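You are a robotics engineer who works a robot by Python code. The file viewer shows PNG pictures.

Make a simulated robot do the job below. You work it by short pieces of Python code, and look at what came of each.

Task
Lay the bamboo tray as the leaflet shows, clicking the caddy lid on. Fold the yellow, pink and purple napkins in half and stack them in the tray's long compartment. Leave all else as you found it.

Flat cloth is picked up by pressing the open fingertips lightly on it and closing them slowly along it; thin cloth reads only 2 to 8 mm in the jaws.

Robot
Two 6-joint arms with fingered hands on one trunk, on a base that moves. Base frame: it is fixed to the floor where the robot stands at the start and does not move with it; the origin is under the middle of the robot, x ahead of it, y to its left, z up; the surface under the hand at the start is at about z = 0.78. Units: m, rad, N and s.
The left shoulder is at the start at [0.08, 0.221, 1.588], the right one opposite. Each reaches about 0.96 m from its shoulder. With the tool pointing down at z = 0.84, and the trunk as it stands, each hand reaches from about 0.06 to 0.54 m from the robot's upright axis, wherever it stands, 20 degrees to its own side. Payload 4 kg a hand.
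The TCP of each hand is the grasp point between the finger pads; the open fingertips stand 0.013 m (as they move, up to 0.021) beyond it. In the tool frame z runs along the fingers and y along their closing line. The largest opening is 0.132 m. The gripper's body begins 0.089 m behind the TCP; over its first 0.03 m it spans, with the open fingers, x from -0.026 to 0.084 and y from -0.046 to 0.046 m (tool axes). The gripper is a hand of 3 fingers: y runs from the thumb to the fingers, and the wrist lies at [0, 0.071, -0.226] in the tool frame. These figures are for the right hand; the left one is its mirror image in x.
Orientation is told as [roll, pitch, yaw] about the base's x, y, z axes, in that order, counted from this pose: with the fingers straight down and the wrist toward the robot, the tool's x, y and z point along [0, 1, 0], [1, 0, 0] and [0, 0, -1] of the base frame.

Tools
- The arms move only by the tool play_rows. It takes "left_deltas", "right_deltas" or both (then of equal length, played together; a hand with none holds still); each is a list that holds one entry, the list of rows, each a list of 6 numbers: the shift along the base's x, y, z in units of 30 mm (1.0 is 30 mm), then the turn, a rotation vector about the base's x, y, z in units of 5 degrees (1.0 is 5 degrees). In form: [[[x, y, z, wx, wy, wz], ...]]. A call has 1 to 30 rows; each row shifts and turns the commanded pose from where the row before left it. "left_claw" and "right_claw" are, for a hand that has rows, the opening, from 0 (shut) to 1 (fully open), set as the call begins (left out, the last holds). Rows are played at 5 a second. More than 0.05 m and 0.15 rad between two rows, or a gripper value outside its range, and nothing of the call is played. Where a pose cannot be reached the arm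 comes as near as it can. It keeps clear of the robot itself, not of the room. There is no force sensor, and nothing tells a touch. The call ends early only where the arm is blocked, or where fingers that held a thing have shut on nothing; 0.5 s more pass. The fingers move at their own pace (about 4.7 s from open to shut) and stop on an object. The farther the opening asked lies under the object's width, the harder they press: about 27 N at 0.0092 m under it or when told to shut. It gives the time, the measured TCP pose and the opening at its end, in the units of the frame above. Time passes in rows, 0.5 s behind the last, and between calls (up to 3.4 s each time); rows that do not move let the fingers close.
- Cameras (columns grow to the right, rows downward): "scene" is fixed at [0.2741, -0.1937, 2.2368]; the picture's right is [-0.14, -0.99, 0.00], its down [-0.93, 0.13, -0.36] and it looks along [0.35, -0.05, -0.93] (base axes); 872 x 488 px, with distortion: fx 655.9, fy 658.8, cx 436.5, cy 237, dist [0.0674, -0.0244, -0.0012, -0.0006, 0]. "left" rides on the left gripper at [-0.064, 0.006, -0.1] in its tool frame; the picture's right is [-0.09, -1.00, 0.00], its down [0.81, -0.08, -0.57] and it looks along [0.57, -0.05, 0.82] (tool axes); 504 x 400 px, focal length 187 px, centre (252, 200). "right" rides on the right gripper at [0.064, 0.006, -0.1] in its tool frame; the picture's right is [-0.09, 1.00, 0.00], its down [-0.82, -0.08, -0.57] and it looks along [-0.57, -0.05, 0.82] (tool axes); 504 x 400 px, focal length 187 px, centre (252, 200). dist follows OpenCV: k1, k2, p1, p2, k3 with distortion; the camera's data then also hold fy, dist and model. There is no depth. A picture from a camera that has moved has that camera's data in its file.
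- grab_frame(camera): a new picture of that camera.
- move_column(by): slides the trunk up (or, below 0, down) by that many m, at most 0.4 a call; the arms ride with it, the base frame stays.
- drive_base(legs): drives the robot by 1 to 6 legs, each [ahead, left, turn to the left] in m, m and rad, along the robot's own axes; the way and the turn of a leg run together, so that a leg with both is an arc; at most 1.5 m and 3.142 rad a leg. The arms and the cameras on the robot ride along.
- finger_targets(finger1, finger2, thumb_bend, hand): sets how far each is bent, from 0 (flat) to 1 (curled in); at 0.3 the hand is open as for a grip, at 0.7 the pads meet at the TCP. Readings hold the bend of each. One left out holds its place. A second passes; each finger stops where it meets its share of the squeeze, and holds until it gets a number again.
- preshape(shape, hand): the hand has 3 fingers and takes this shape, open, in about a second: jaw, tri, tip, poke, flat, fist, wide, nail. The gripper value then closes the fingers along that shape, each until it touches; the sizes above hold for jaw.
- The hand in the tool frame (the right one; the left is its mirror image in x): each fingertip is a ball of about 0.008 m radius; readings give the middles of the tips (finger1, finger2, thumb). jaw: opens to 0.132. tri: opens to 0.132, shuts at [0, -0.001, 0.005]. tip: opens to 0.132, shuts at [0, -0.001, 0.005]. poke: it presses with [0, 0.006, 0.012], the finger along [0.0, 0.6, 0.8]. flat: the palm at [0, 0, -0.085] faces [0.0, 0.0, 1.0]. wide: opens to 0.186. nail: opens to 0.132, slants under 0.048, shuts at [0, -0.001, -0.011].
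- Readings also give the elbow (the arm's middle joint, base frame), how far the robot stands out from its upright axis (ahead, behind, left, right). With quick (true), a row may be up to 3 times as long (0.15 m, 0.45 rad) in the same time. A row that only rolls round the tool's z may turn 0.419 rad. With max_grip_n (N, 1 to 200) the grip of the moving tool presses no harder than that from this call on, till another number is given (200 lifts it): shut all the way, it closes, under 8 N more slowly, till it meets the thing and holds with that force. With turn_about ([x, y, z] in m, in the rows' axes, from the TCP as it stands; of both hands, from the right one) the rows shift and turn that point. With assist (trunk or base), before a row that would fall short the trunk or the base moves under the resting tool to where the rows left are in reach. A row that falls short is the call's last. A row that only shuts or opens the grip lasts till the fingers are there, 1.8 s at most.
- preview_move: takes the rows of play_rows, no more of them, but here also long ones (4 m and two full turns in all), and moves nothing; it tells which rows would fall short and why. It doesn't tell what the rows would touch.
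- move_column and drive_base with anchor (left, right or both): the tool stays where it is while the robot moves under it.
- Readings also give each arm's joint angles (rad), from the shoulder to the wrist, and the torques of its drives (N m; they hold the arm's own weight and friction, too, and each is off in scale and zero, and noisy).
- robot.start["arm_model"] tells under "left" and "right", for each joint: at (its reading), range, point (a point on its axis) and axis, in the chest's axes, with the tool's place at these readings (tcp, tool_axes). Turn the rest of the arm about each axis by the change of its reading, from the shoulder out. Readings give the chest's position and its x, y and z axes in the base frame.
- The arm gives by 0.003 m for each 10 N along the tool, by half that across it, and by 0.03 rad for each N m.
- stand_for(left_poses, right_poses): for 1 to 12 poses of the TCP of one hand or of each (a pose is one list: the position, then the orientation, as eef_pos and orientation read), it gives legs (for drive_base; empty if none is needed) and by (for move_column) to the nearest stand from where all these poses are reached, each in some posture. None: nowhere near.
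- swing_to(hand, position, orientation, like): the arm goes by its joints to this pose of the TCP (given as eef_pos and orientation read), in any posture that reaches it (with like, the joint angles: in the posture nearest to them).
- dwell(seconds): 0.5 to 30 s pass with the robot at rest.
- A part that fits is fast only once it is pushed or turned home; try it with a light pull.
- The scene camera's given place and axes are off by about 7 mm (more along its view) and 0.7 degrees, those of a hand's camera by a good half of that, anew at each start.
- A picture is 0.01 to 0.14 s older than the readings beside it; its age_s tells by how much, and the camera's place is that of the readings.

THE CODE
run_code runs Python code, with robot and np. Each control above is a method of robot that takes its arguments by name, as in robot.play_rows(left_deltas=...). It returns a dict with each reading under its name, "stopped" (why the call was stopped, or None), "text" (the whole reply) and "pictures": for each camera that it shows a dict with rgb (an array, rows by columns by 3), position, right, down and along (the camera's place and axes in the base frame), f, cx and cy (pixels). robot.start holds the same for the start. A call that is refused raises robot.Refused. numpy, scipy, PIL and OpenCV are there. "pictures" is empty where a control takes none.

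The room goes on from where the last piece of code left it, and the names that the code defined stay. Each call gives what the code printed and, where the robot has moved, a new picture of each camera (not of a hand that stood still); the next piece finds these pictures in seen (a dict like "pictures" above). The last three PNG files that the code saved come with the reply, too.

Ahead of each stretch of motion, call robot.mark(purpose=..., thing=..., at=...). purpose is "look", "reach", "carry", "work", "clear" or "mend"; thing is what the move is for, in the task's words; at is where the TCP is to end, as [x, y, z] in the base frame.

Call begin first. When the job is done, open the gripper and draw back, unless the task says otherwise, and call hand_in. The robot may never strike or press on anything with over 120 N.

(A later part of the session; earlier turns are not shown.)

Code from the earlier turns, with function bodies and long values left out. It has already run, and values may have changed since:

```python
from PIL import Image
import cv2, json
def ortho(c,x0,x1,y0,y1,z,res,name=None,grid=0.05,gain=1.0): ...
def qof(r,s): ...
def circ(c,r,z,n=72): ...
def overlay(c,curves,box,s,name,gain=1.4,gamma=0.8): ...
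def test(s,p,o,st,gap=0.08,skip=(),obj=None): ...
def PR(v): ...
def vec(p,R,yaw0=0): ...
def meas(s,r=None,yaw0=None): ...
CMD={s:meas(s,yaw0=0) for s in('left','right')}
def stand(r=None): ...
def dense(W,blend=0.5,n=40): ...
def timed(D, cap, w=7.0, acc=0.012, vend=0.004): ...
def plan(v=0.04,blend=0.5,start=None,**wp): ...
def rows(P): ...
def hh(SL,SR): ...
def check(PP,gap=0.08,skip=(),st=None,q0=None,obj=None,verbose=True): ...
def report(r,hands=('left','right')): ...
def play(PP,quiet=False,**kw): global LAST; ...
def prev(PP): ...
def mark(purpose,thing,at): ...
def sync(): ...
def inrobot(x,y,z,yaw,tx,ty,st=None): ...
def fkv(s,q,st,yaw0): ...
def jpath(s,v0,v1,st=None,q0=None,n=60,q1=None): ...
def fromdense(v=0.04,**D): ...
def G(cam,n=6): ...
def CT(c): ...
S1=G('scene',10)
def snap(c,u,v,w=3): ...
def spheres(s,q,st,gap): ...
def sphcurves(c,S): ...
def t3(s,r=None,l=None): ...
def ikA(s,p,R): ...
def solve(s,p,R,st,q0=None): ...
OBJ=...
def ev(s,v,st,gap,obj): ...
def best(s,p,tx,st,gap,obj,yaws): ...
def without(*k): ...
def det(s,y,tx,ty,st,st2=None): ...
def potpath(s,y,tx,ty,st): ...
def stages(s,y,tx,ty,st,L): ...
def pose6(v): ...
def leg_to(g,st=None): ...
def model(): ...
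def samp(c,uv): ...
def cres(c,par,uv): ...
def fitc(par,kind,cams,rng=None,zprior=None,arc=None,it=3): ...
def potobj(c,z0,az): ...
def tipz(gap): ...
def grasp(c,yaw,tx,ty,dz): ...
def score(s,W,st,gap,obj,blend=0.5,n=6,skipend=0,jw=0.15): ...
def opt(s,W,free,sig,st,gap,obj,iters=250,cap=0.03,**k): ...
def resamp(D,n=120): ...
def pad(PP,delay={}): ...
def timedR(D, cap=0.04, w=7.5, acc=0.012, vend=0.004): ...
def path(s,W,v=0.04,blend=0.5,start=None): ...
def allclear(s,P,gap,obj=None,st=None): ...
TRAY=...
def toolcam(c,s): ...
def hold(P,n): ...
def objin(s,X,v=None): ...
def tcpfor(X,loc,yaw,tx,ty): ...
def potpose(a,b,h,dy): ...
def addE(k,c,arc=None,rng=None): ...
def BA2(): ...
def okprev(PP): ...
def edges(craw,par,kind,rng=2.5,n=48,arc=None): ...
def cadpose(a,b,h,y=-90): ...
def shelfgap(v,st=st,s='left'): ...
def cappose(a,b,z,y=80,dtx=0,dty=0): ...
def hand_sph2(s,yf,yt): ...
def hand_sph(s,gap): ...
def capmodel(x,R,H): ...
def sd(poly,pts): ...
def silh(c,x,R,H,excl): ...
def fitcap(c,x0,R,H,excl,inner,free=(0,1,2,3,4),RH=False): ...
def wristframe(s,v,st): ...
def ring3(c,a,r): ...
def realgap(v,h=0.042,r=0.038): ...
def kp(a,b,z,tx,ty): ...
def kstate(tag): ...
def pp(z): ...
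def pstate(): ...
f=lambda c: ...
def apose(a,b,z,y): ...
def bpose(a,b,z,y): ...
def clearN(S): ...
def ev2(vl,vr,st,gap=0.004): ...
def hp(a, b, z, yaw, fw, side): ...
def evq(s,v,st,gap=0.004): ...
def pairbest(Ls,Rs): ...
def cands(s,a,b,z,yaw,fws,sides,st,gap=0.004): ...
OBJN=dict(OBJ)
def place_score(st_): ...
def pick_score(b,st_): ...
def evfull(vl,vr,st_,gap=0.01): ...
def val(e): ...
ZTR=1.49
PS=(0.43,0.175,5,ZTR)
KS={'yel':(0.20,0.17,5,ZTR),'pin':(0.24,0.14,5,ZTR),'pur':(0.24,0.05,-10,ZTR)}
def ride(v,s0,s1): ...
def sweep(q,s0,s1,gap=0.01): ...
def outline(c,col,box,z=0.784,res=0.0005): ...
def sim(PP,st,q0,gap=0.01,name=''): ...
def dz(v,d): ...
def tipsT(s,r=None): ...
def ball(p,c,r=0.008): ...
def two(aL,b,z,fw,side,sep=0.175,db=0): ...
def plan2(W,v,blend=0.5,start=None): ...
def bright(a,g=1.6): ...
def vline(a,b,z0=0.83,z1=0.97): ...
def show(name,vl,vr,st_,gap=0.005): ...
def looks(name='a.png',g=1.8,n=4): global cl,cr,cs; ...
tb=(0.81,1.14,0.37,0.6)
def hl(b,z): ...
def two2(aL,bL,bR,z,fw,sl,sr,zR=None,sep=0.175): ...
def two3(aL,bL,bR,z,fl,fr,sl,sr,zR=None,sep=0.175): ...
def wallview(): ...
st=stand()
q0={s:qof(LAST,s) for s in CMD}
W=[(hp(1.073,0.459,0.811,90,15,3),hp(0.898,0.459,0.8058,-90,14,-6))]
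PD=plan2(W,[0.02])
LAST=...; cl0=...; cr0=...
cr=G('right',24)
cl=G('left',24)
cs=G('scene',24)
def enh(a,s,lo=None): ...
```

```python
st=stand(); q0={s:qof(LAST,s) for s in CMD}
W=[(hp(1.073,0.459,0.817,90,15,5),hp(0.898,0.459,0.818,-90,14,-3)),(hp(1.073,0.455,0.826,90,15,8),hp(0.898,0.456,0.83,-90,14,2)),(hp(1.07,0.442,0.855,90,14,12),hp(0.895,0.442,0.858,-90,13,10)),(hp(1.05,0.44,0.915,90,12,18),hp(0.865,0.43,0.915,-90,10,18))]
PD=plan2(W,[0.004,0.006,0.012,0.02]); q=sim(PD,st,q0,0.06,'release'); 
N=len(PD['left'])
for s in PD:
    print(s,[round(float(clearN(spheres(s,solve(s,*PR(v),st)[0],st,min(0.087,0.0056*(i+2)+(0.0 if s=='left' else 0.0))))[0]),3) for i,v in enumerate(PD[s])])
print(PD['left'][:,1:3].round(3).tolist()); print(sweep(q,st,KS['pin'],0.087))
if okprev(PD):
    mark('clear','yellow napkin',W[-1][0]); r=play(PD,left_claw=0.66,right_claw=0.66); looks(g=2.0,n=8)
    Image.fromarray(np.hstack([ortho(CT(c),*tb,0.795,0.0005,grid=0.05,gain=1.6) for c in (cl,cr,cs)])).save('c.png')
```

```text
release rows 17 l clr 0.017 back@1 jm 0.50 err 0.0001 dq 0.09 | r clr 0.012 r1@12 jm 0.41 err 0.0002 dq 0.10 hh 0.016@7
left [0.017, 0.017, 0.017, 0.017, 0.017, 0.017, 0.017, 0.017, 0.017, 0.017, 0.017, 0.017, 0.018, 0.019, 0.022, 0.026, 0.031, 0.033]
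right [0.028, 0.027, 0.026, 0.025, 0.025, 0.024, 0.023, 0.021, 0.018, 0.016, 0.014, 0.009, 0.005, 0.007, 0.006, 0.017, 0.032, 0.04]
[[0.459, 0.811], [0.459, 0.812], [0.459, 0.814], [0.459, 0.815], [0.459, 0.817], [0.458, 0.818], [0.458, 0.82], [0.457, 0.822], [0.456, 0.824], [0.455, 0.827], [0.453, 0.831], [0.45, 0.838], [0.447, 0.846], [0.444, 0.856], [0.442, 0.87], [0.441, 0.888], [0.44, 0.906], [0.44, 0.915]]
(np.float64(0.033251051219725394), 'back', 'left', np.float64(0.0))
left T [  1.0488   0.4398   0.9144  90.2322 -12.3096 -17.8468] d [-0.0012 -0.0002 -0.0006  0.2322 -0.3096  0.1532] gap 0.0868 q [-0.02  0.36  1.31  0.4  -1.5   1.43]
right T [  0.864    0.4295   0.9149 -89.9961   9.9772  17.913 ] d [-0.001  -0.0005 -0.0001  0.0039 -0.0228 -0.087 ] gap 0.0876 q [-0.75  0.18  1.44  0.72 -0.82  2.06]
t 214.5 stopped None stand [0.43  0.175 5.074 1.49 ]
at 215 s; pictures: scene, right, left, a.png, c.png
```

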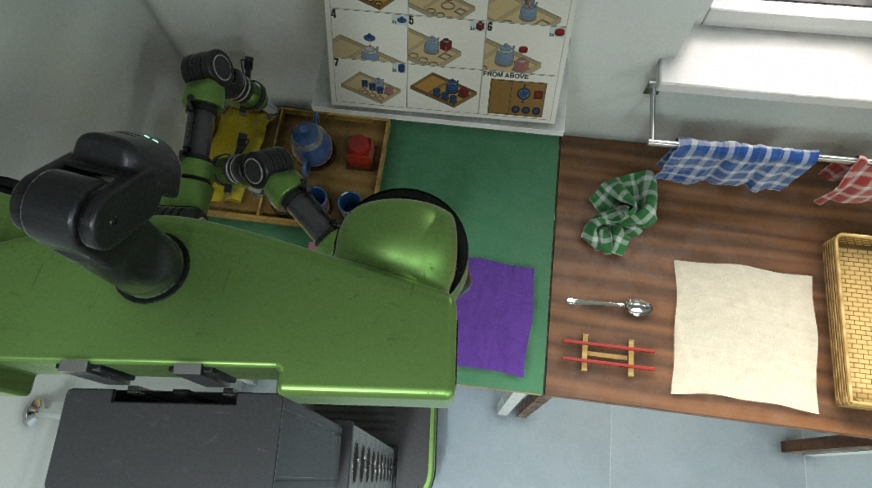

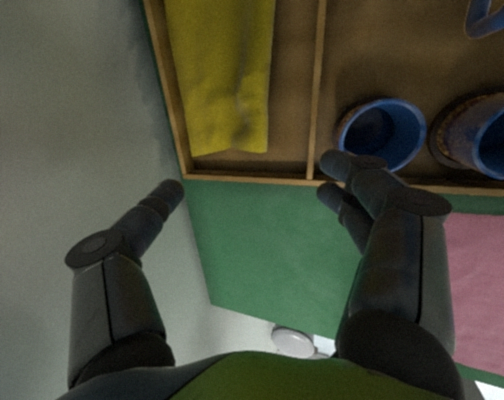

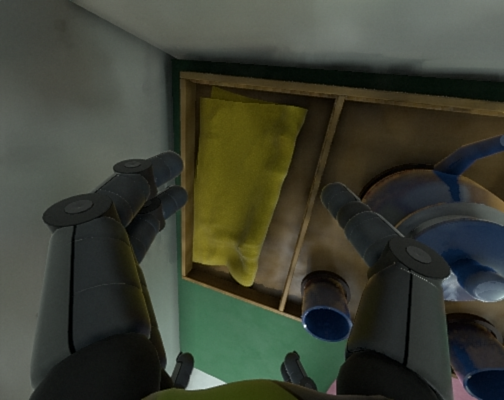

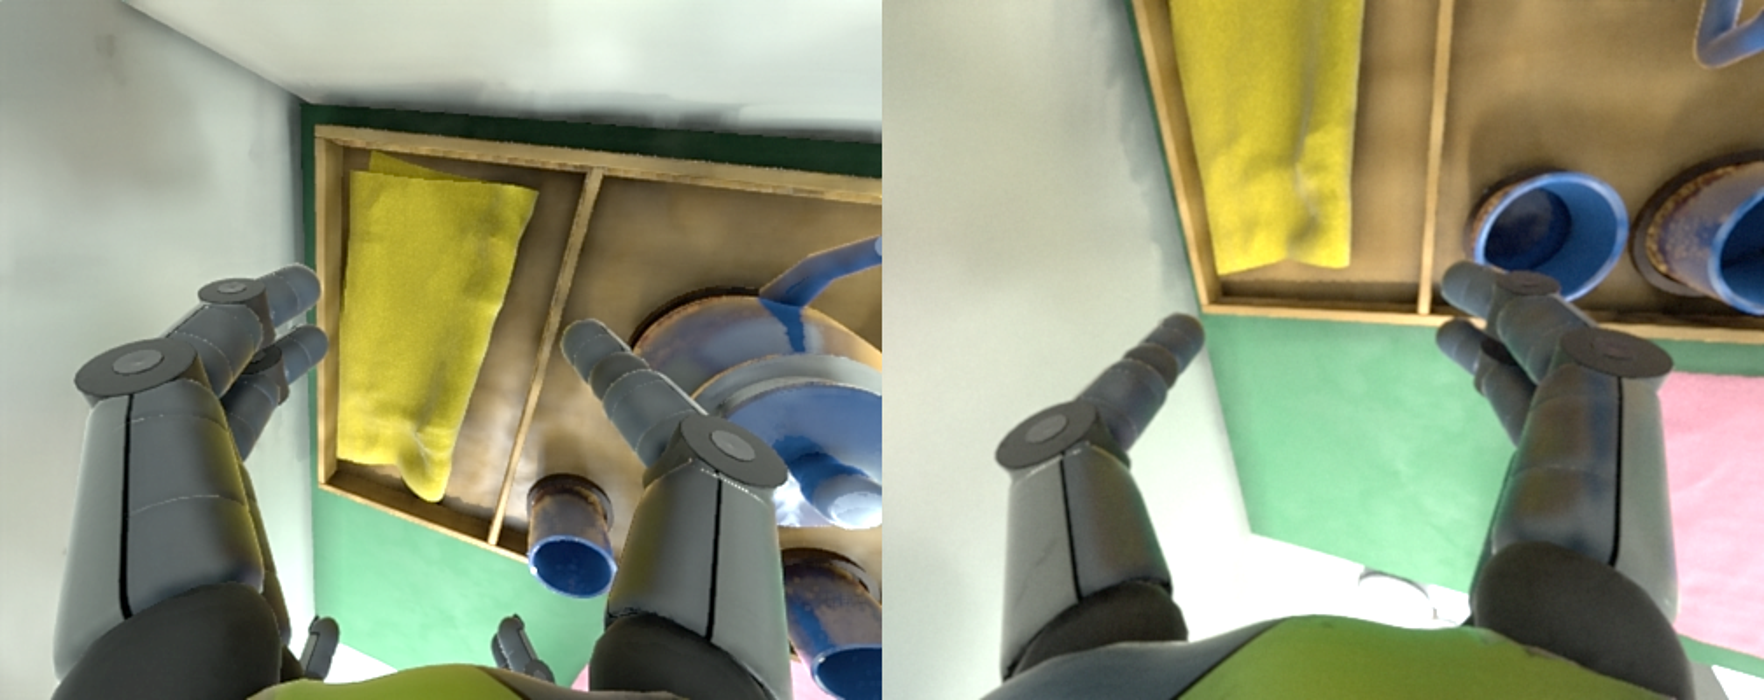

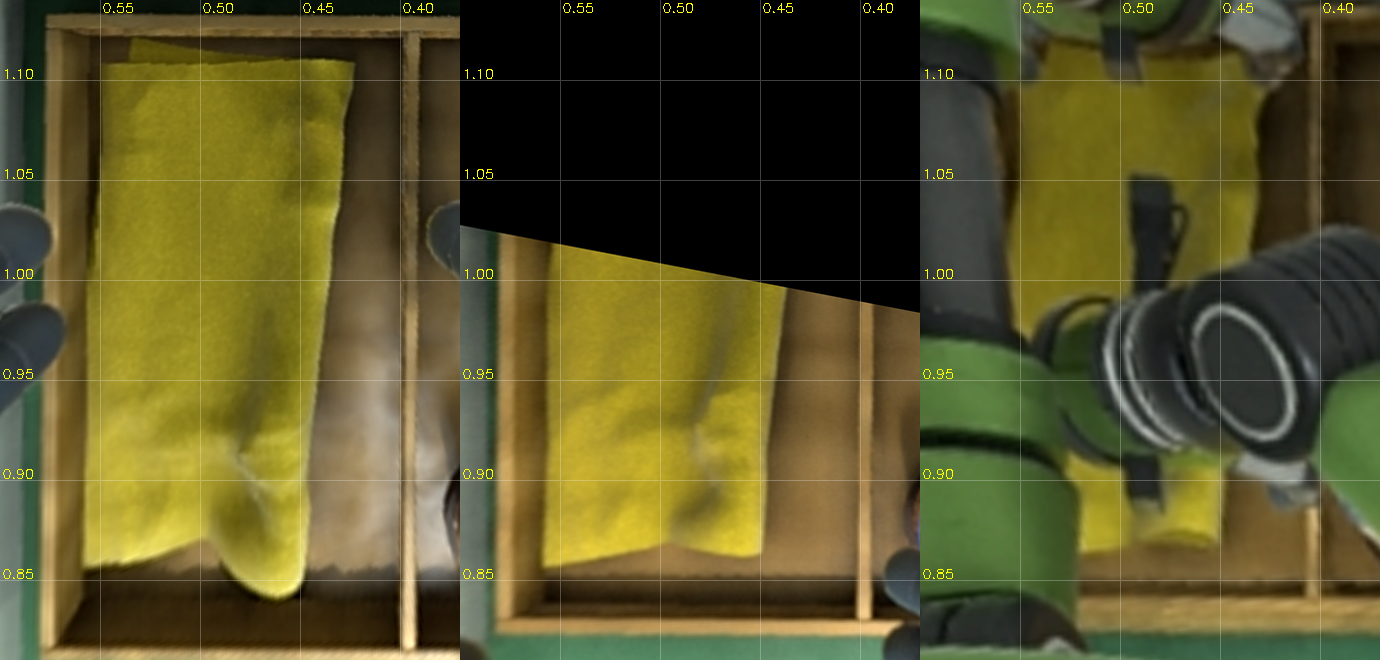

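```python
st=stand(); q0={s:qof(LAST,s) for s in CMD}
def cyc(K,bL,bR,c0=None,st0=None,q0=None,verbose=True):
    c={s:ride((CMD if c0 is None else c0)[s],st0,K) for s in CMD}
    print(K,'sweep',sweep(q0,st0,K,0.087),{s:c[s][:3].round(3).tolist() for s in c})
    gl=np.array([0.76,bL,0.796,88,0,-0.8]); gr=np.array([0.585,bR,0.796,-92,0,-0.8])
    PA=plan(start=c,left=[hp(0.78,bL+0.04,0.88,89,3,4),dz(gl,0.025),dz(gl,0.005)],right=[hp(0.60,bR+0.035,0.88,-91,3,4),dz(gr,0.025),dz(gr,0.005)],v=[0.04,0.03,0.012])
    q=sim(PA,K,q0,0.087,'approach')
    W=[two(0.761,bL+0.005,0.85,2,6,db=-0.002),two(0.765,bL+0.06,0.93,6,15),two(0.80,0.47,0.935,12,34)]
    PL=plan2(W,[0.018,0.022,0.035],start={s:PA[s][-1] for s in PA}); q=sim(PL,K,q,0.005,'lift')
    print('sweep',sweep(q,K,PS),[ride(PL[s][-1],K,PS).round(3).tolist() for s in PL])
for K in [(0.24,0.14,5,ZTR),(0.22,0.15,5,ZTR),(0.24,0.12,5,ZTR),(0.22,0.13,0,ZTR)]:
    cyc(K,0.146,0.1525,st0=st,q0=q0)
```

```text
(0.24, 0.14, 5, 1.49) sweep (np.float64(0.034723219732927496), 'lid', 'left', np.float64(0.17)) {'left': [0.86, 0.405, 0.915], 'right': [0.675, 0.395, 0.915]}
approach rows 13 l clr 0.038 r2@4 jm 0.50 err 0.0001 dq 0.08 | r clr 0.062 table@13 jm 0.76 err 0.0002 dq 0.07 hh 0.037@0
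lift rows 17 l clr 0.056 r3@0 jm 0.40 err 0.0001 dq 0.09 | r clr 0.062 table@0 jm 0.63 err 0.0002 dq 0.09 hh 0.019@17
sweep (np.float64(0.06272331822214355), 'rail', 'left', np.float64(0.0)) [[0.99, 0.505, 0.935, 90.0, -12.0, -34.0], [0.815, 0.505, 0.935, -90.0, 12.0, 34.0]]
(0.22, 0.15, 5, 1.49) sweep (np.float64(0.036212441850081004), 'back', 'left', np.float64(0.0)) {'left': [0.84, 0.415, 0.915], 'right': [0.655, 0.405, 0.915]}
approach rows 13 l clr 0.042 r1@2 jm 0.50 err 0.0001 dq 0.09 | r clr 0.062 table@13 jm 0.79 err 0.0002 dq 0.07 hh 0.037@0
lift rows 17 l clr 0.056 r3@0 jm 0.42 err 0.0001 dq 0.10 | r clr 0.062 table@0 jm 0.66 err 0.0002 dq 0.09 hh 0.024@17
sweep (np.float64(0.05587081455318657), 'rail', 'left', np.float64(0.0)) [[1.01, 0.495, 0.935, 90.0, -12.0, -34.0], [0.835, 0.495, 0.935, -90.0, 12.0, 34.0]]
(0.24, 0.12, 5, 1.49) sweep (np.float64(0.03181670609047827), 'lid', 'left', np.float64(0.17)) {'left': [0.86, 0.385, 0.915], 'right': [0.675, 0.375, 0.915]}
approach rows 12 l clr 0.037 r2@3 jm 0.50 err 0.0001 dq 0.08 | r clr 0.062 table@12 jm 0.79 err 0.0002 dq 0.07 hh 0.037@0
lift rows 17 l clr 0.056 r3@0 jm 0.39 err 0.0001 dq 0.09 | r clr 0.062 table@0 jm 0.66 err 0.0002 dq 0.10 hh 0.017@17
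sweep (np.float64(0.0479787538488129), 'leftwall', 'left', np.float64(1.0)) [[0.99, 0.525, 0.935, 90.0, -12.0, -34.0], [0.815, 0.525, 0.935, -90.0, 12.0, 34.0]]
(0.22, 0.13, 0, 1.49) sweep (np.float64(0.024483450271039237), 'lid', 'left', np.float64(0.33)) {'left': [0.861, 0.34, 0.915], 'right': [0.676, 0.346, 0.915]}
approach rows 11 l clr 0.037 r2@2 jm 0.50 err 0.0001 dq 0.08 | r clr 0.062 table@11 jm 0.83 err 0.0002 dq 0.08 hh 0.037@0
lift rows 17 l clr 0.056 r3@0 jm 0.39 err 0.0001 dq 0.09 | r clr 0.062 table@0 jm 0.73 err 0.0002 dq 0.10 hh 0.017@17
sweep (np.float64(0.00956748970924238), 'leftwall', 'left', np.float64(1.0)) [[0.978, 0.564, 0.935, 95.0, -12.0, -34.0], [0.804, 0.549, 0.935, -85.0, 12.0, 34.0]]
at 215 s; pictures: none, as the robot has not moved
```

```python
C=[circ(OBJ[k][0],0.029,0.846) for k in('r1','r2','r3')]
overlay(CT(cr),C,(280,40,504,230),4,'a.png',gain=1.8)
KS['pin']=(0.22,0.15,5,ZTR)
mark('reach','pink napkin',[0.76,0.146,0.795])
LAST=robot.drive_base(legs=[leg_to(KS['pin'])]); print(LAST['stopped'])
sync(); report(LAST)
cl=G('left',4); cr=G('right',4); cs=G('scene',6)
Image.fromarray(ortho(CT(cs),0.5,1.15,-0.05,0.6,0.795,0.0006,grid=0.05,gain=1.3)).save('b.png')
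box=(0.5,0.83,0.0,0.32)
for c in (cs,cl,cr):
    m,bx,res=outline(c,'pin',box)
    o=[]
    for a in (0.57,0.585,0.62,0.67,0.72,0.76,0.775):
        row=m[int((bx[1]-a)/res)]; j=np.where(row)[0]
        if len(j): o.append((a,round(float(bx[3]-(j[0]+j[-1])/2*res),4),round(float((j[-1]-j[0])*res),3)))
    print(c['name'],o)
```

```text
None
left T [  0.8412   0.4148   0.9139  90.1176 -12.3096 -17.8468] d [0. 0. 0. 0. 0. 0.] gap 0.0868 q [-0.02  0.36  1.31  0.4  -1.5   1.43]
right T [  0.6566   0.4056   0.9152 -90.1107   9.9772  17.913 ] d [0. 0. 0. 0. 0. 0.] gap 0.0876 q [-0.75  0.18  1.44  0.71 -0.82  2.07]
t 216.9 stopped None stand [0.223 0.151 4.96  1.49 ]
scene [(0.57, 0.1038, 0.147), (0.585, 0.1135, 0.169), (0.62, 0.1308, 0.21), (0.67, 0.1465, 0.254), (0.72, 0.145, 0.248), (0.76, 0.1462, 0.245), (0.775, 0.147, 0.247)]
left [(0.57, 0.089, 0.051), (0.585, 0.091, 0.062), (0.62, 0.1093, 0.061), (0.67, 0.1353, 0.061), (0.72, 0.1613, 0.061), (0.76, 0.1792, 0.057), (0.775, 0.2, 0.082)]
right [(0.57, 0.2127, 0.071), (0.585, 0.2223, 0.079), (0.62, 0.2393, 0.087), (0.67, 0.2445, 0.06), (0.72, 0.2515, 0.037), (0.76, 0.259, 0.023)]
at 217 s; pictures: scene, right, left, a.png, b.png
```

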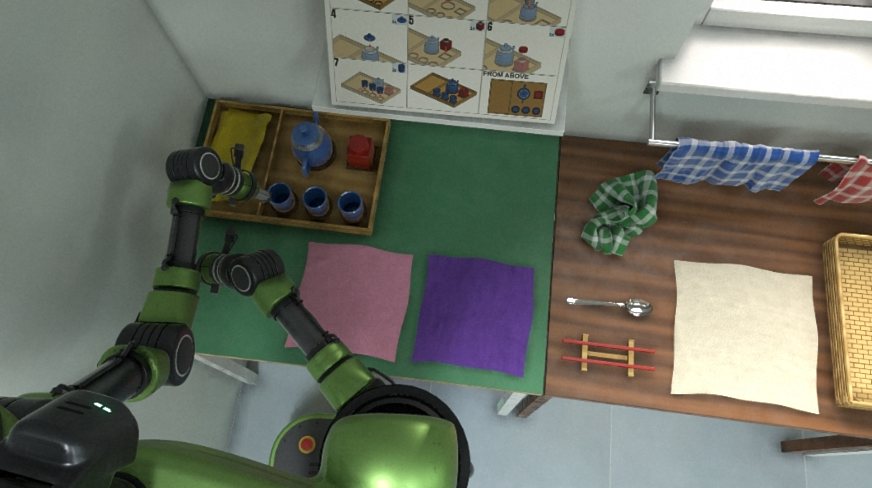

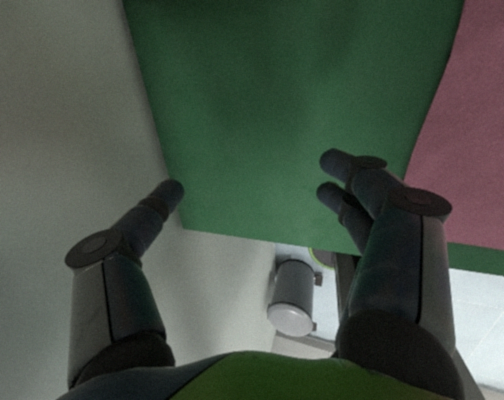

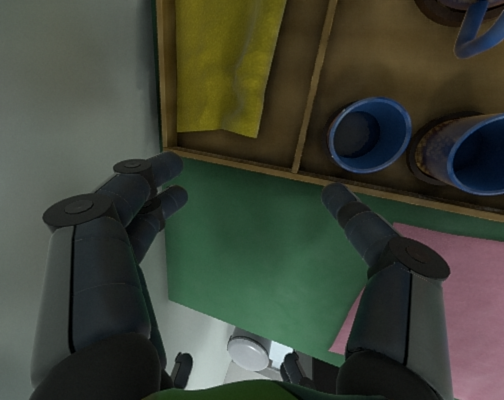

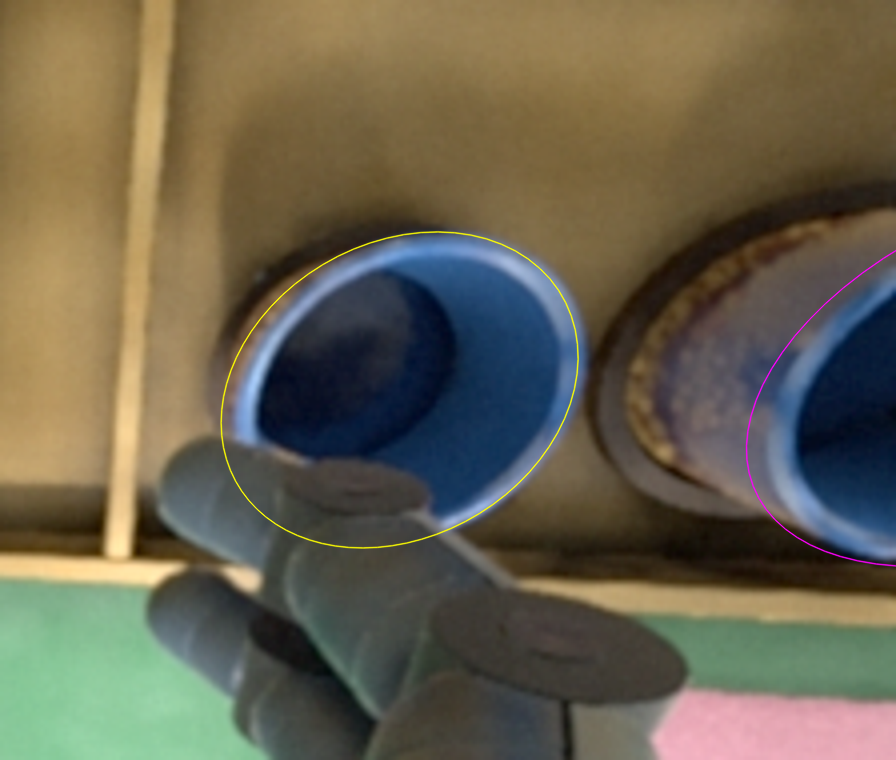

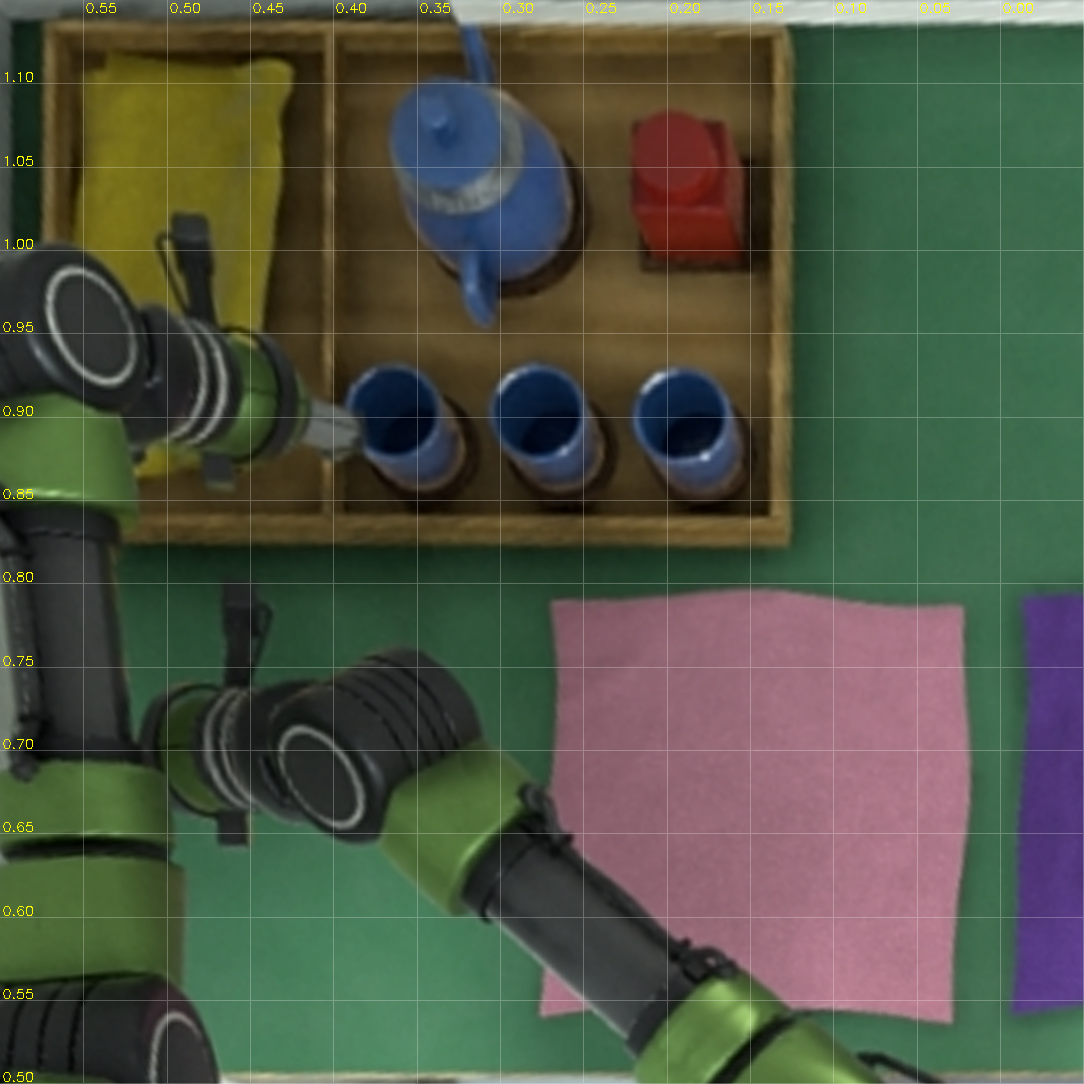

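```python
def shift(A,B,box):
    x0,y0,x1,y1=box; a=A[y0:y1,x0:x1].astype(np.float32).mean(2); b=B[y0:y1,x0:x1].astype(np.float32).mean(2)
    w=np.eye(2,3,dtype=np.float32); cc,w=cv2.findTransformECC(a,b,w,cv2.MOTION_TRANSLATION,(3,200,1e-6),None,1); return round(cc,3),w[:,2].round(2)
for n,b in dict(FR=(362,222,382,240),BR=(378,114,398,132),BL=(205,95,222,108),div=(272,103,288,116),table=(540,130,570,145)).items(): print(n,shift(S1['rgb'],cs['rgb'],b))
S1c=dict(S1); S1c['name']='scene'
Image.fromarray(np.hstack([ortho(CT(c),0.8,1.15,0.1,0.6,0.81,0.0006,grid=0.05,gain=1.3) for c in (S1c,cs)])).save('b.png')
```

```text
FR (0.832, array([1.85, 0.87], dtype=float32))
BR (0.972, array([2.37, 0.31], dtype=float32))
BL (0.852, array([1.43, 0.19], dtype=float32))
div (0.824, array([1.82, 0.16], dtype=float32))
table (0.999, array([-0.08,  0.02], dtype=float32))
at 217 s; pictures: b.png
```

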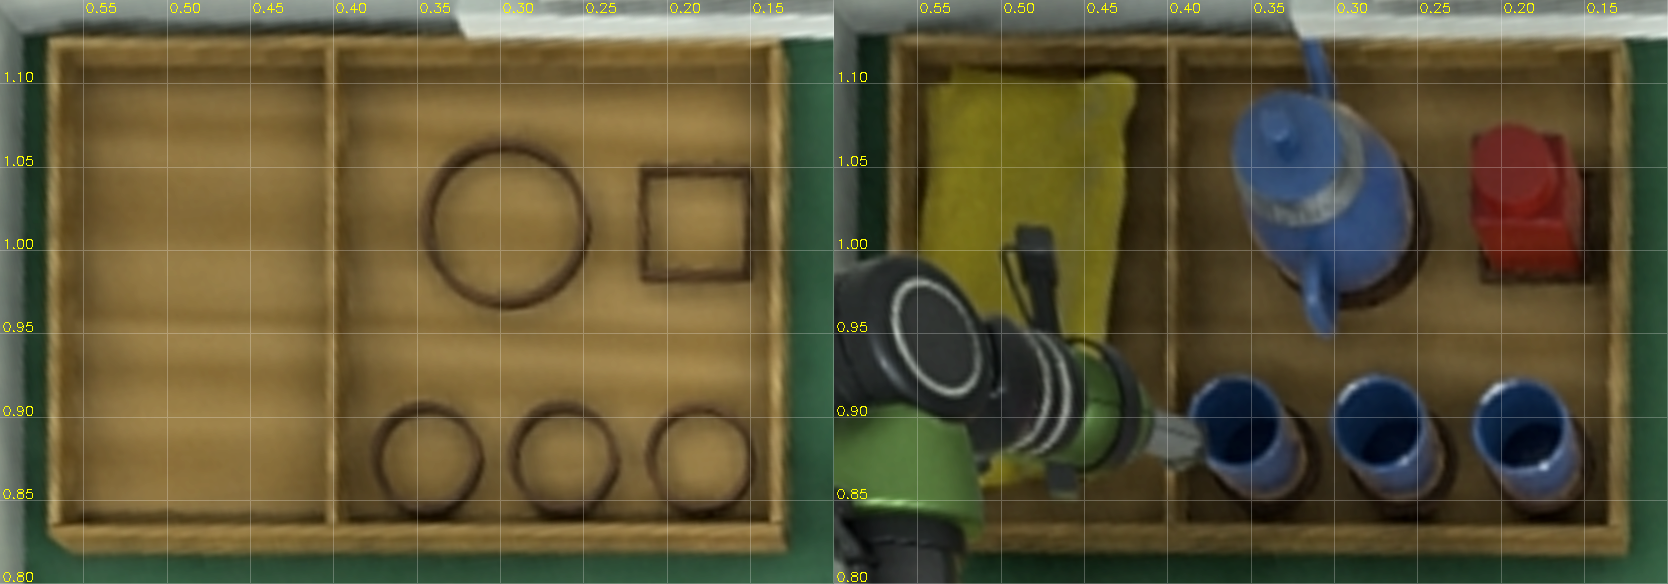

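```python
for D in (OBJ,OBJN):
    for k in D: D[k]=(np.array(D[k][0],float)-[0,0.004],D[k][1],D[k][2])
if OBJ is OBJN: print('same dict')
TRAY={k:(list(np.array(v[0])-[0,0.004,0]),list(np.array(v[1])-[0,0.004,0])) for k,v in TRAY.items()}
print(OBJ['r1'],OBJN['r1'])
st=stand(); q0={s:qof(LAST,s) for s in CMD}
gl=np.array([0.7605,0.1475,0.795,88,0,-0.75]); gr=np.array([0.5855,0.151,0.795,-92,0,-0.75])
PA=plan(left=[hp(0.775,gl[1]+0.04,0.88,89,3,4),dz(gl,0.025),dz(gl,0.004)],right=[hp(0.598,gr[1]+0.035,0.88,-91,3,4),dz(gr,0.025),dz(gr,0.004)],v=[0.04,0.03,0.010])
q=sim(PA,st,q0,0.087,'approach'); allclear('left',PA['left'],0.087)
if okprev(PA):
    mark('reach','pink napkin',gl); r=play(PA)
    for s in ('left','right'): print(tipsT(s).round(4).tolist(), r[s+'_joint torques'])
```

```text
(array([0.8815, 0.3448]), 0.029, 0.846) (array([0.8815, 0.3448]), 0.029, 0.846)
approach rows 13 l clr 0.040 r1@2 jm 0.51 err 0.0001 dq 0.10 | r clr 0.060 table@13 jm 0.78 err 0.0002 dq 0.07 hh 0.036@0
left rows 13 jmarg 0.51 {'top': 0.003, 'r1': 0.04, 'tray': 0.044, 'r2': 0.047}
left T [ 0.7595  0.1472  0.8004 87.9795 -0.2292 -0.9167] d [-0.001  -0.0003  0.0014 -0.0205 -0.2292 -0.1667] gap 0.0868 q [-0.41  0.43  0.84  0.72 -1.15  1.6 ]
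right T [  0.5843   0.1506   0.7993 -91.926    0.2865  -0.573 ] d [-0.0012 -0.0004  0.0003  0.074   0.2865  0.177 ] gap 0.0876 q [-0.42 -0.19  1.61  0.65 -1.11  1.91]
t 220.1 stopped None stand [0.221 0.15  4.96  1.49 ]
[[0.7735, 0.1981, 0.7957], [0.7491, 0.1983, 0.7951], [0.7579, 0.094, 0.7958]] [0.53, 16.12, 0.48, 9.92, 0.43, -0.05, 0.16]
[[0.5944, 0.0979, 0.7948], [0.571, 0.0989, 0.795], [0.5858, 0.2033, 0.7953]] [-0.77, 7.52, -0.91, 7.87, 0.5, 0.15, -0.11]
at 220 s; pictures: scene, right, left
```

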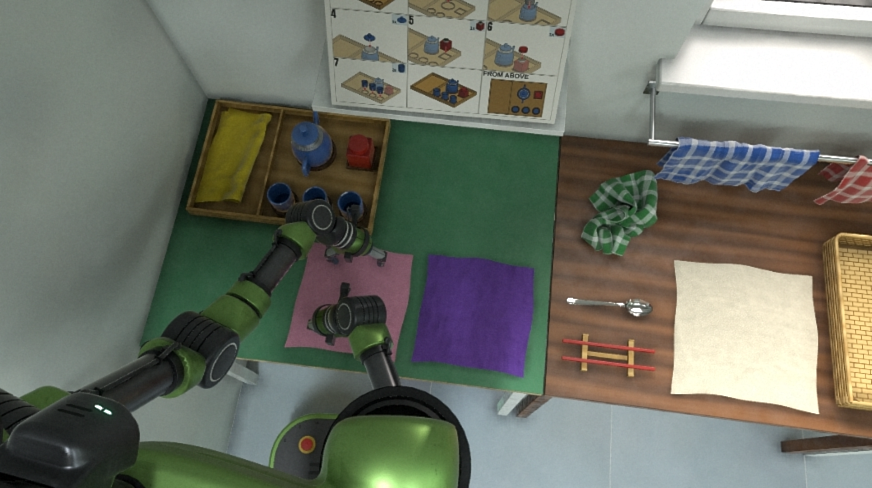

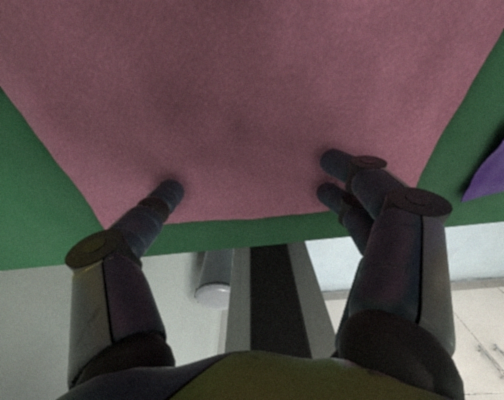

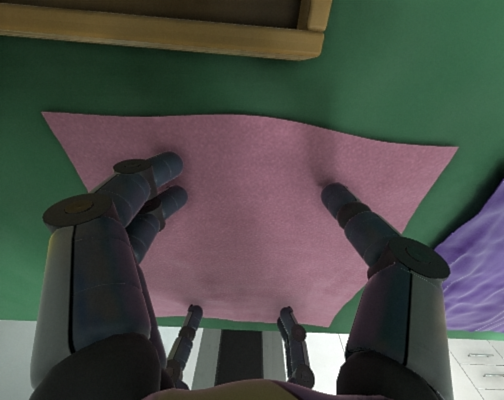

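```python
T0={s:np.array(LAST[s+'_joint torques']) for s in CMD}
g={'left':CMD['left']+[0.0005,0.0003,-0.0070,0,0,0],'right':CMD['right']+[0.0007,0.0003,-0.0064,0,0,-0.2]}
PB={s:np.array([CMD[s]+(g[s]-CMD[s])*t for t in (0,0.5,0.85,1)]) for s in g}
r=play(PB)
for s in ('left','right'): print(tipsT(s).round(4).tolist(), (r[s+'_joint torques']-T0[s]).round(2))
```

```text
left T [ 0.7604  0.1468  0.794  88.0947 -0.1719 -0.8021] d [-0.0006 -0.001   0.002   0.0947 -0.1719 -0.0521] gap 0.0864 q [-0.41  0.45  0.79  0.73 -1.13  1.57]
right T [  0.5855   0.1506   0.7945 -91.9254   0.2865  -0.8021] d [-0.0007 -0.0007  0.0019  0.0746  0.2865  0.1479] gap 0.0876 q [-0.42 -0.18  1.59  0.65 -1.1   1.9 ]
t 221.1 stopped None stand [0.221 0.15  4.96  1.49 ]
[[0.7744, 0.1977, 0.7892], [0.75, 0.1979, 0.7886], [0.7585, 0.095, 0.7899]] [ 0.3  -1.5   0.02 -1.92 -0.11  0.   -0.11]
[[0.5956, 0.0979, 0.7902], [0.5722, 0.0989, 0.7904], [0.587, 0.2033, 0.7903]] [ 1.04 -1.11 -0.36 -1.6  -0.16  0.06 -0.12]
at 221 s; pictures: scene, right, left
```

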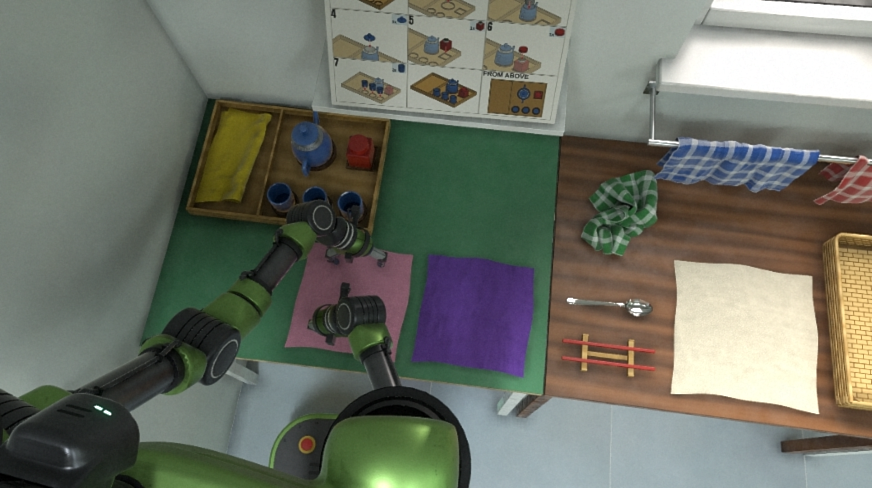

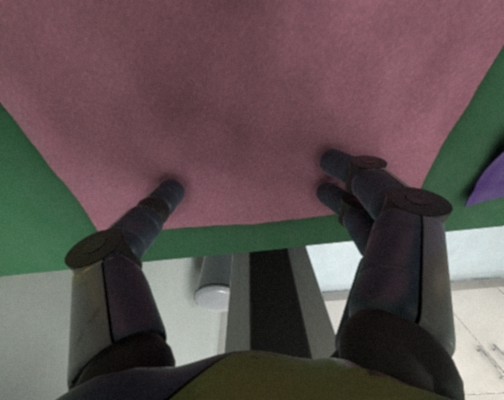

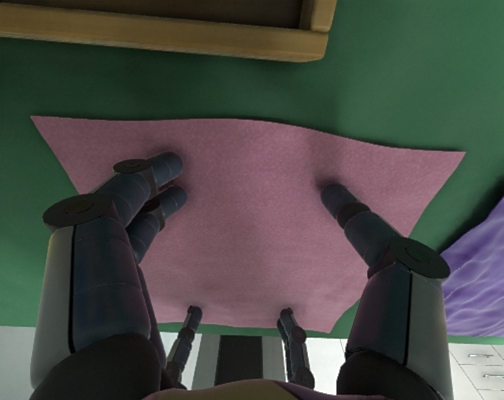

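```python
def closeP(n=16,rise=0.0014):
    zz=np.interp(np.arange(n+1),[0,1,6,12,n],[0,0,0.7*rise,rise,rise])
    return {s:np.array([dz(CMD[s],d) for d in zz]) for s in CMD}
mark('work','pink napkin',gl)
r=play(closeP(),left_claw=0.0,right_claw=0.0,max_grip_n=12,quiet=True) 
report(r)
def pinchview(box):
    global cl,cr,cs
    for s in ('left','right'): print(tipsT(s).round(4).tolist(), (LAST[s+'_joint torques']-T0[s]).round(2), LAST[s+'_bend'])
    cl=G('left',4); cr=G('right',4); cs=G('scene',4)
    Image.fromarray(np.hstack([ortho(CT(c),*box,0.783,0.0006,grid=0.05,gain=1.4) for c in (cr,cl,cs)])).save('c.png')
pinchview(box)
```

```text
left T [ 0.7607  0.147   0.7941 87.9804 -0.1146 -0.9167] d [-0.0003 -0.0008  0.0007 -0.0196 -0.1146 -0.1667] gap 0.0064 q [-0.41  0.45  0.79  0.73 -1.13  1.58]
right T [  0.586    0.1507   0.7947 -91.9247   0.2864  -1.0886] d [-0.0002 -0.0006  0.0007  0.0753  0.2864 -0.1386] gap 0.0076 q [-0.43 -0.18  1.59  0.64 -1.1   1.91]
t 228.9 stopped None stand [0.221 0.15  4.96  1.49 ]
[[0.7724, 0.1409, 0.7922], [0.748, 0.142, 0.7915], [0.7597, 0.1289, 0.792]] [ 0.18  1.    0.01 -0.21  0.01  0.29 -0.09] [0.76, 0.75, 0.62]
[[0.598, 0.1558, 0.7932], [0.5746, 0.1574, 0.7932], [0.5863, 0.1697, 0.7922]] [ 0.58  0.45  0.11 -0.46  0.1  -0.06  0.1 ] [0.76, 0.76, 0.61]
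at 229 s; pictures: scene, right, left, c.png
```

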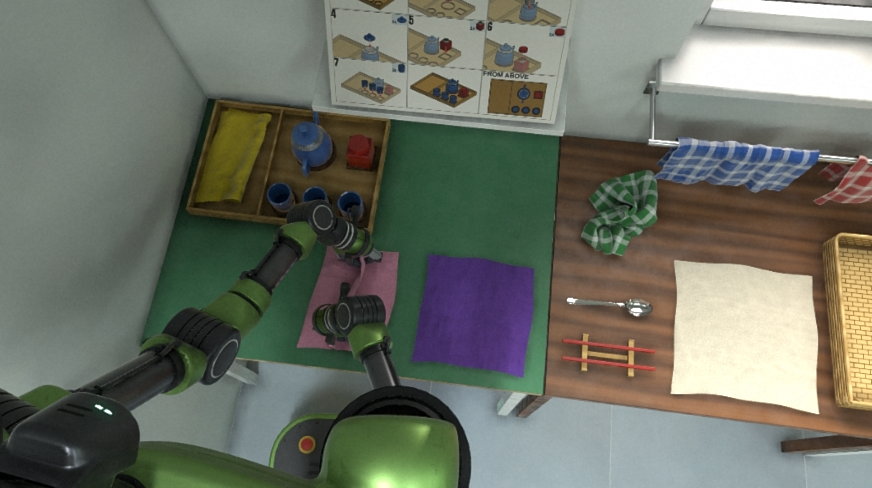

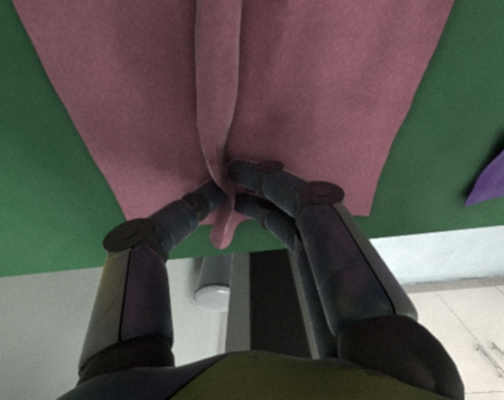

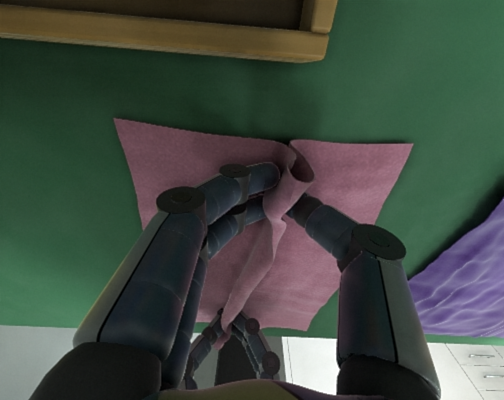

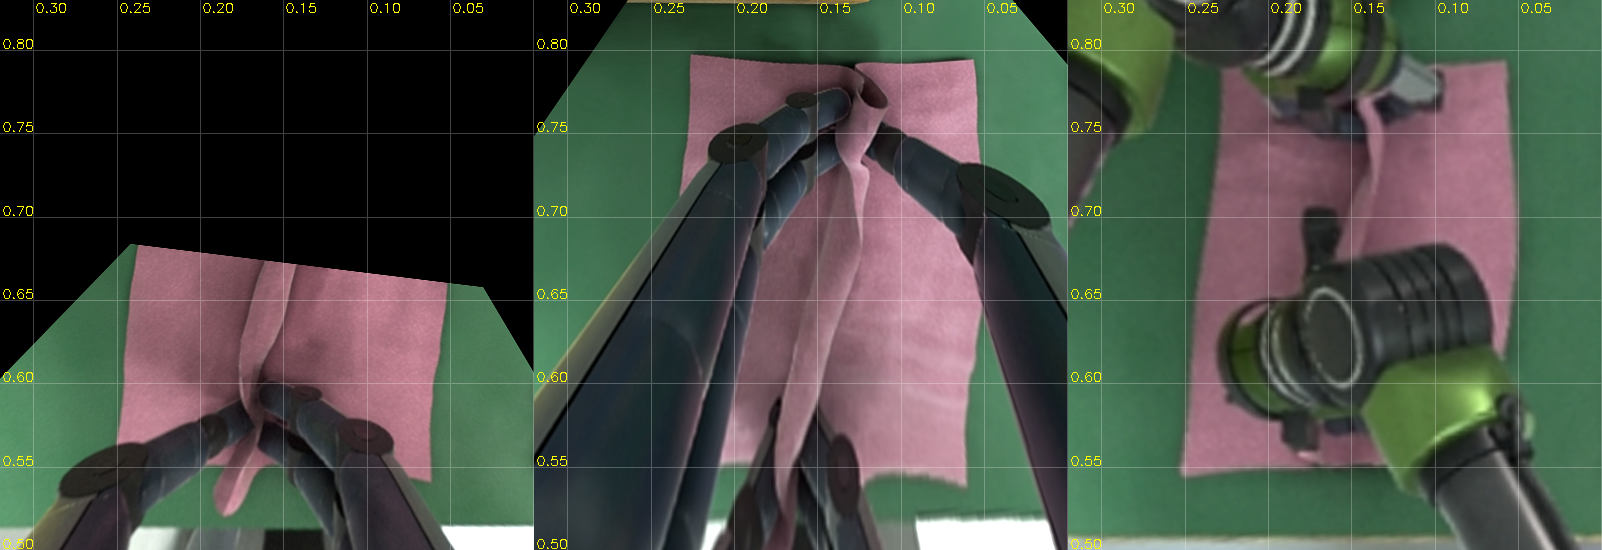

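```python
def edges(col,box,As,cams=None):
    out={}
    for c in (cams or (cs,cl,cr)):
        o=ortho(CT(c),*box,0.783,0.0005,grid=0).astype(float); R_,G_,B_=o[...,0],o[...,1],o[...,2]
        m={'pin':(R_>1.05*G_)&(B_>0.9*G_)&(R_>B_)&(R_>60),'pur':(B_>1.25*G_)&(R_>0.95*G_)&(B_>40)}[col]
        m=cv2.morphologyEx(m.astype(np.uint8),cv2.MORPH_OPEN,np.ones((5,5),np.uint8))>0
        row=[]
        for a in As:
            j=np.where(m[int((box[1]-a)/0.0005)])[0]
            if len(j): l,r_=box[3]-j[0]*0.0005,box[3]-j[-1]*0.0005; row.append('%.3f: %.4f %.4f mid %.4f'%(a,l,r_,(l+r_)/2))
        print(c['name'],' | '.join(row))
edges('pin',box,(0.56,0.585,0.67,0.76,0.785))
g={'left':CMD['left']+[0,-0.004,0.0035,0,0,0],'right':CMD['right']+[0,0.0045,0.0035,0,0,0]}
PB={s:np.array([CMD[s],dz(CMD[s],0.003)]+[dz(CMD[s],0.0035)+(g[s]-dz(CMD[s],0.0035))*t for t in (0.05,0.15,0.4,0.7,0.9,1)]) for s in g}
mark('mend','pink napkin',g['left'])
r=play(PB,left_claw=0.26,right_claw=0.26); pinchview(box); edges('pin',box,(0.56,0.585,0.67,0.76,0.785))
```

```text
scene 0.560: 0.2510 0.1345 mid 0.1928 | 0.585: 0.2475 0.2135 mid 0.2305 | 0.670: 0.2400 0.0515 mid 0.1457 | 0.760: 0.2280 0.0555 mid 0.1417 | 0.785: 0.2270 0.0570 mid 0.1420
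left 0.560: 0.2080 0.0615 mid 0.1348 | 0.585: 0.2225 0.0610 mid 0.1417 | 0.670: 0.1850 0.0535 mid 0.1192 | 0.760: 0.2270 0.0545 mid 0.1407 | 0.785: 0.2265 0.0555 mid 0.1410
right 0.560: 0.1870 0.0620 mid 0.1245 | 0.585: 0.2470 0.0615 mid 0.1542 | 0.670: 0.2390 0.1330 mid 0.1860
left T [ 0.7605  0.1434  0.7979 87.9804 -0.1146 -0.9167] d [-0.0005 -0.0004  0.001  -0.0196 -0.1146 -0.1667] gap 0.034 q [-0.42  0.44  0.81  0.72 -1.14  1.59]
right T [  0.5855   0.1547   0.7982 -91.9247   0.2864  -1.0886] d [-0.0007 -0.0011  0.0007  0.0753  0.2864 -0.1386] gap 0.0344 q [-0.44 -0.18  1.6   0.64 -1.11  1.92]
t 231.1 stopped None stand [0.221 0.15  4.96  1.49 ]
[[0.7731, 0.1675, 0.7925], [0.7495, 0.1691, 0.7934], [0.7598, 0.1174, 0.7933]] [ 0.49 -0.02 -0.06 -0.45  0.05  0.11 -0.09] [0.6, 0.6, 0.59]
[[0.5965, 0.1291, 0.7937], [0.573, 0.1301, 0.7941], [0.586, 0.1799, 0.7936]] [ 1.    0.8  -0.34 -0.47 -0.06 -0.01 -0.03] [0.6, 0.6, 0.59]
scene 0.560: 0.2500 0.1385 mid 0.1943 | 0.585: 0.2470 0.2175 mid 0.2323 | 0.670: 0.2405 0.0520 mid 0.1462 | 0.760: 0.2285 0.0570 mid 0.1427 | 0.785: 0.2280 0.0585 mid 0.1432
left 0.560: 0.2520 0.0605 mid 0.1562 | 0.585: 0.2345 0.0605 mid 0.1475 | 0.670: 0.2300 0.0510 mid 0.1405 | 0.760: 0.2280 0.0560 mid 0.1420 | 0.785: 0.2280 0.0565 mid 0.1422
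right 0.560: 0.2485 0.1350 mid 0.1918 | 0.585: 0.2465 0.0610 mid 0.1537 | 0.670: 0.2395 0.1340 mid 0.1867
at 231 s; pictures: scene, right, left, c.png
```

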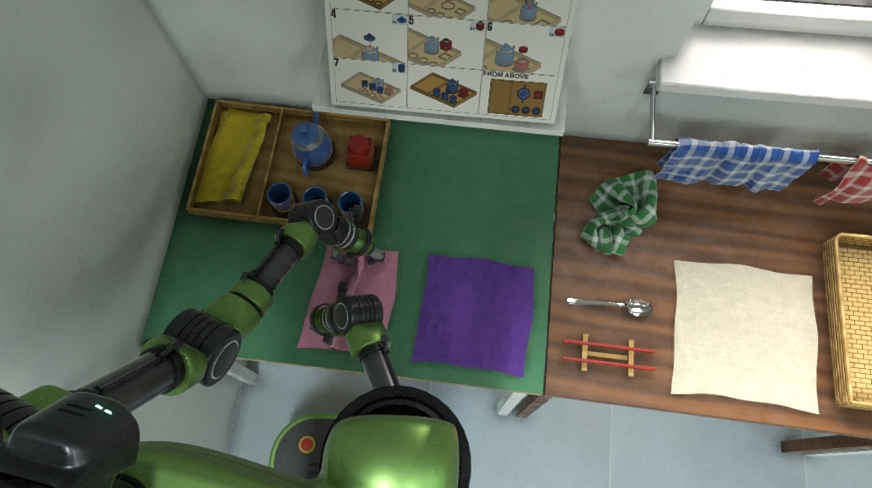

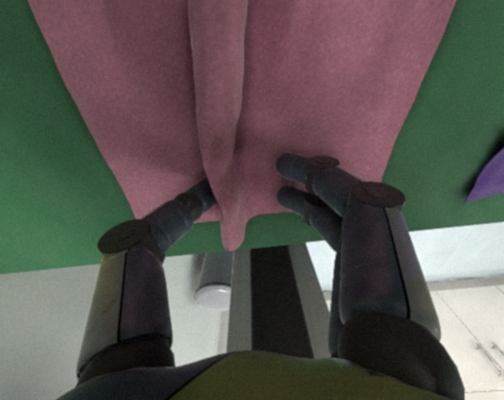

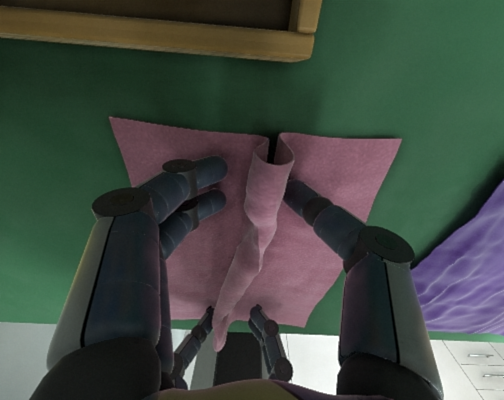

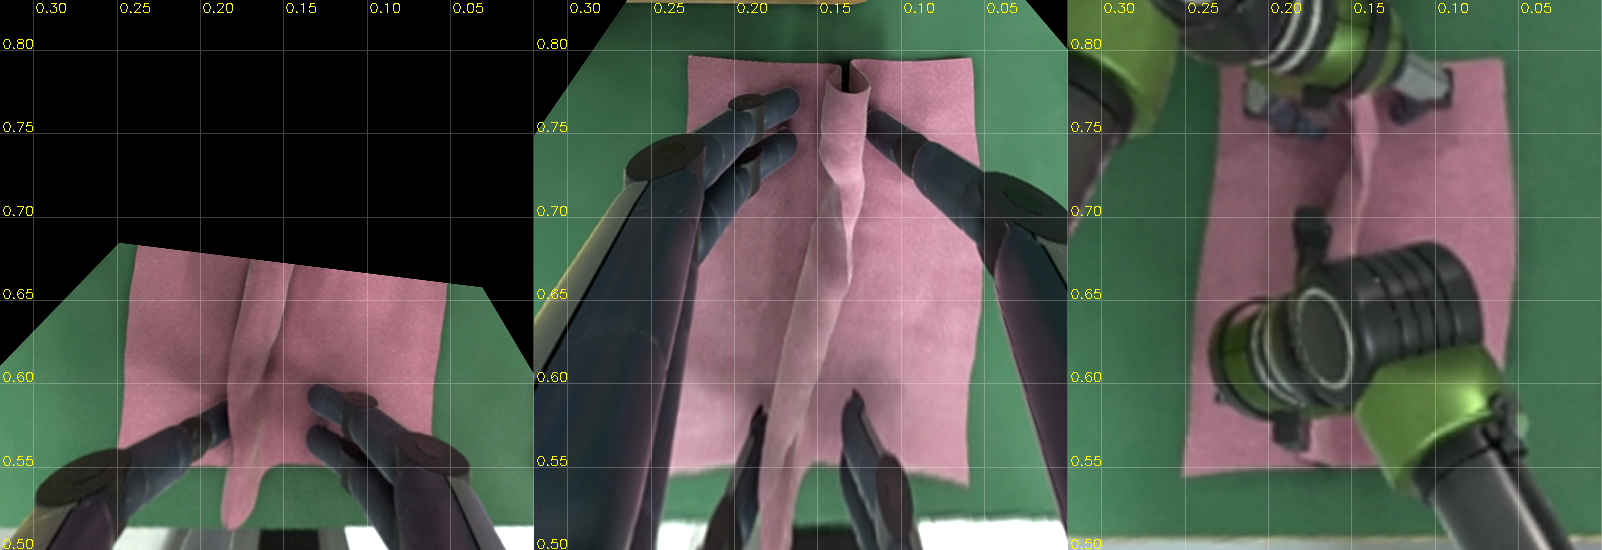

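```python
g={'left':np.array([0.761,CMD['left'][1],0.7928,88,0,1.3]),'right':np.array([0.586,CMD['right'][1],0.7935,-92,0,1.3])}
PB={s:np.array([CMD[s]+(g[s]-CMD[s])*t for t in (0,0.5,0.85,1)]) for s in g}
r=play(PB)
for s in ('left','right'): print(tipsT(s).round(4).tolist(), (r[s+'_joint torques']-T0[s]).round(2))
```

```text
left T [ 0.7598  0.1439  0.7951 88.2105 -0.      1.2032] d [-0.0012  0.0001  0.0023  0.2105 -0.     -0.0968] gap 0.0352 q [-0.4   0.44  0.79  0.77 -1.14  1.55]
right T [  0.5852   0.1549   0.7952 -91.8129  -0.       0.9167] d [-0.0008 -0.0009  0.0017  0.1871 -0.     -0.3833] gap 0.0348 q [-0.41 -0.18  1.59  0.69 -1.1   1.88]
t 232.3 stopped None stand [0.221 0.15  4.96  1.49 ]
[[0.7717, 0.1687, 0.7896], [0.7486, 0.1694, 0.7897], [0.7591, 0.1177, 0.7914]] [-0.41 -0.29  0.19 -2.27 -0.06  0.13 -0.11]
[[0.5962, 0.1294, 0.7898], [0.5727, 0.1303, 0.7903], [0.5856, 0.1801, 0.7915]] [-0.24 -1.15 -0.47 -0.86 -0.13 -0.05  0.07]
at 232 s; pictures: scene, right
```

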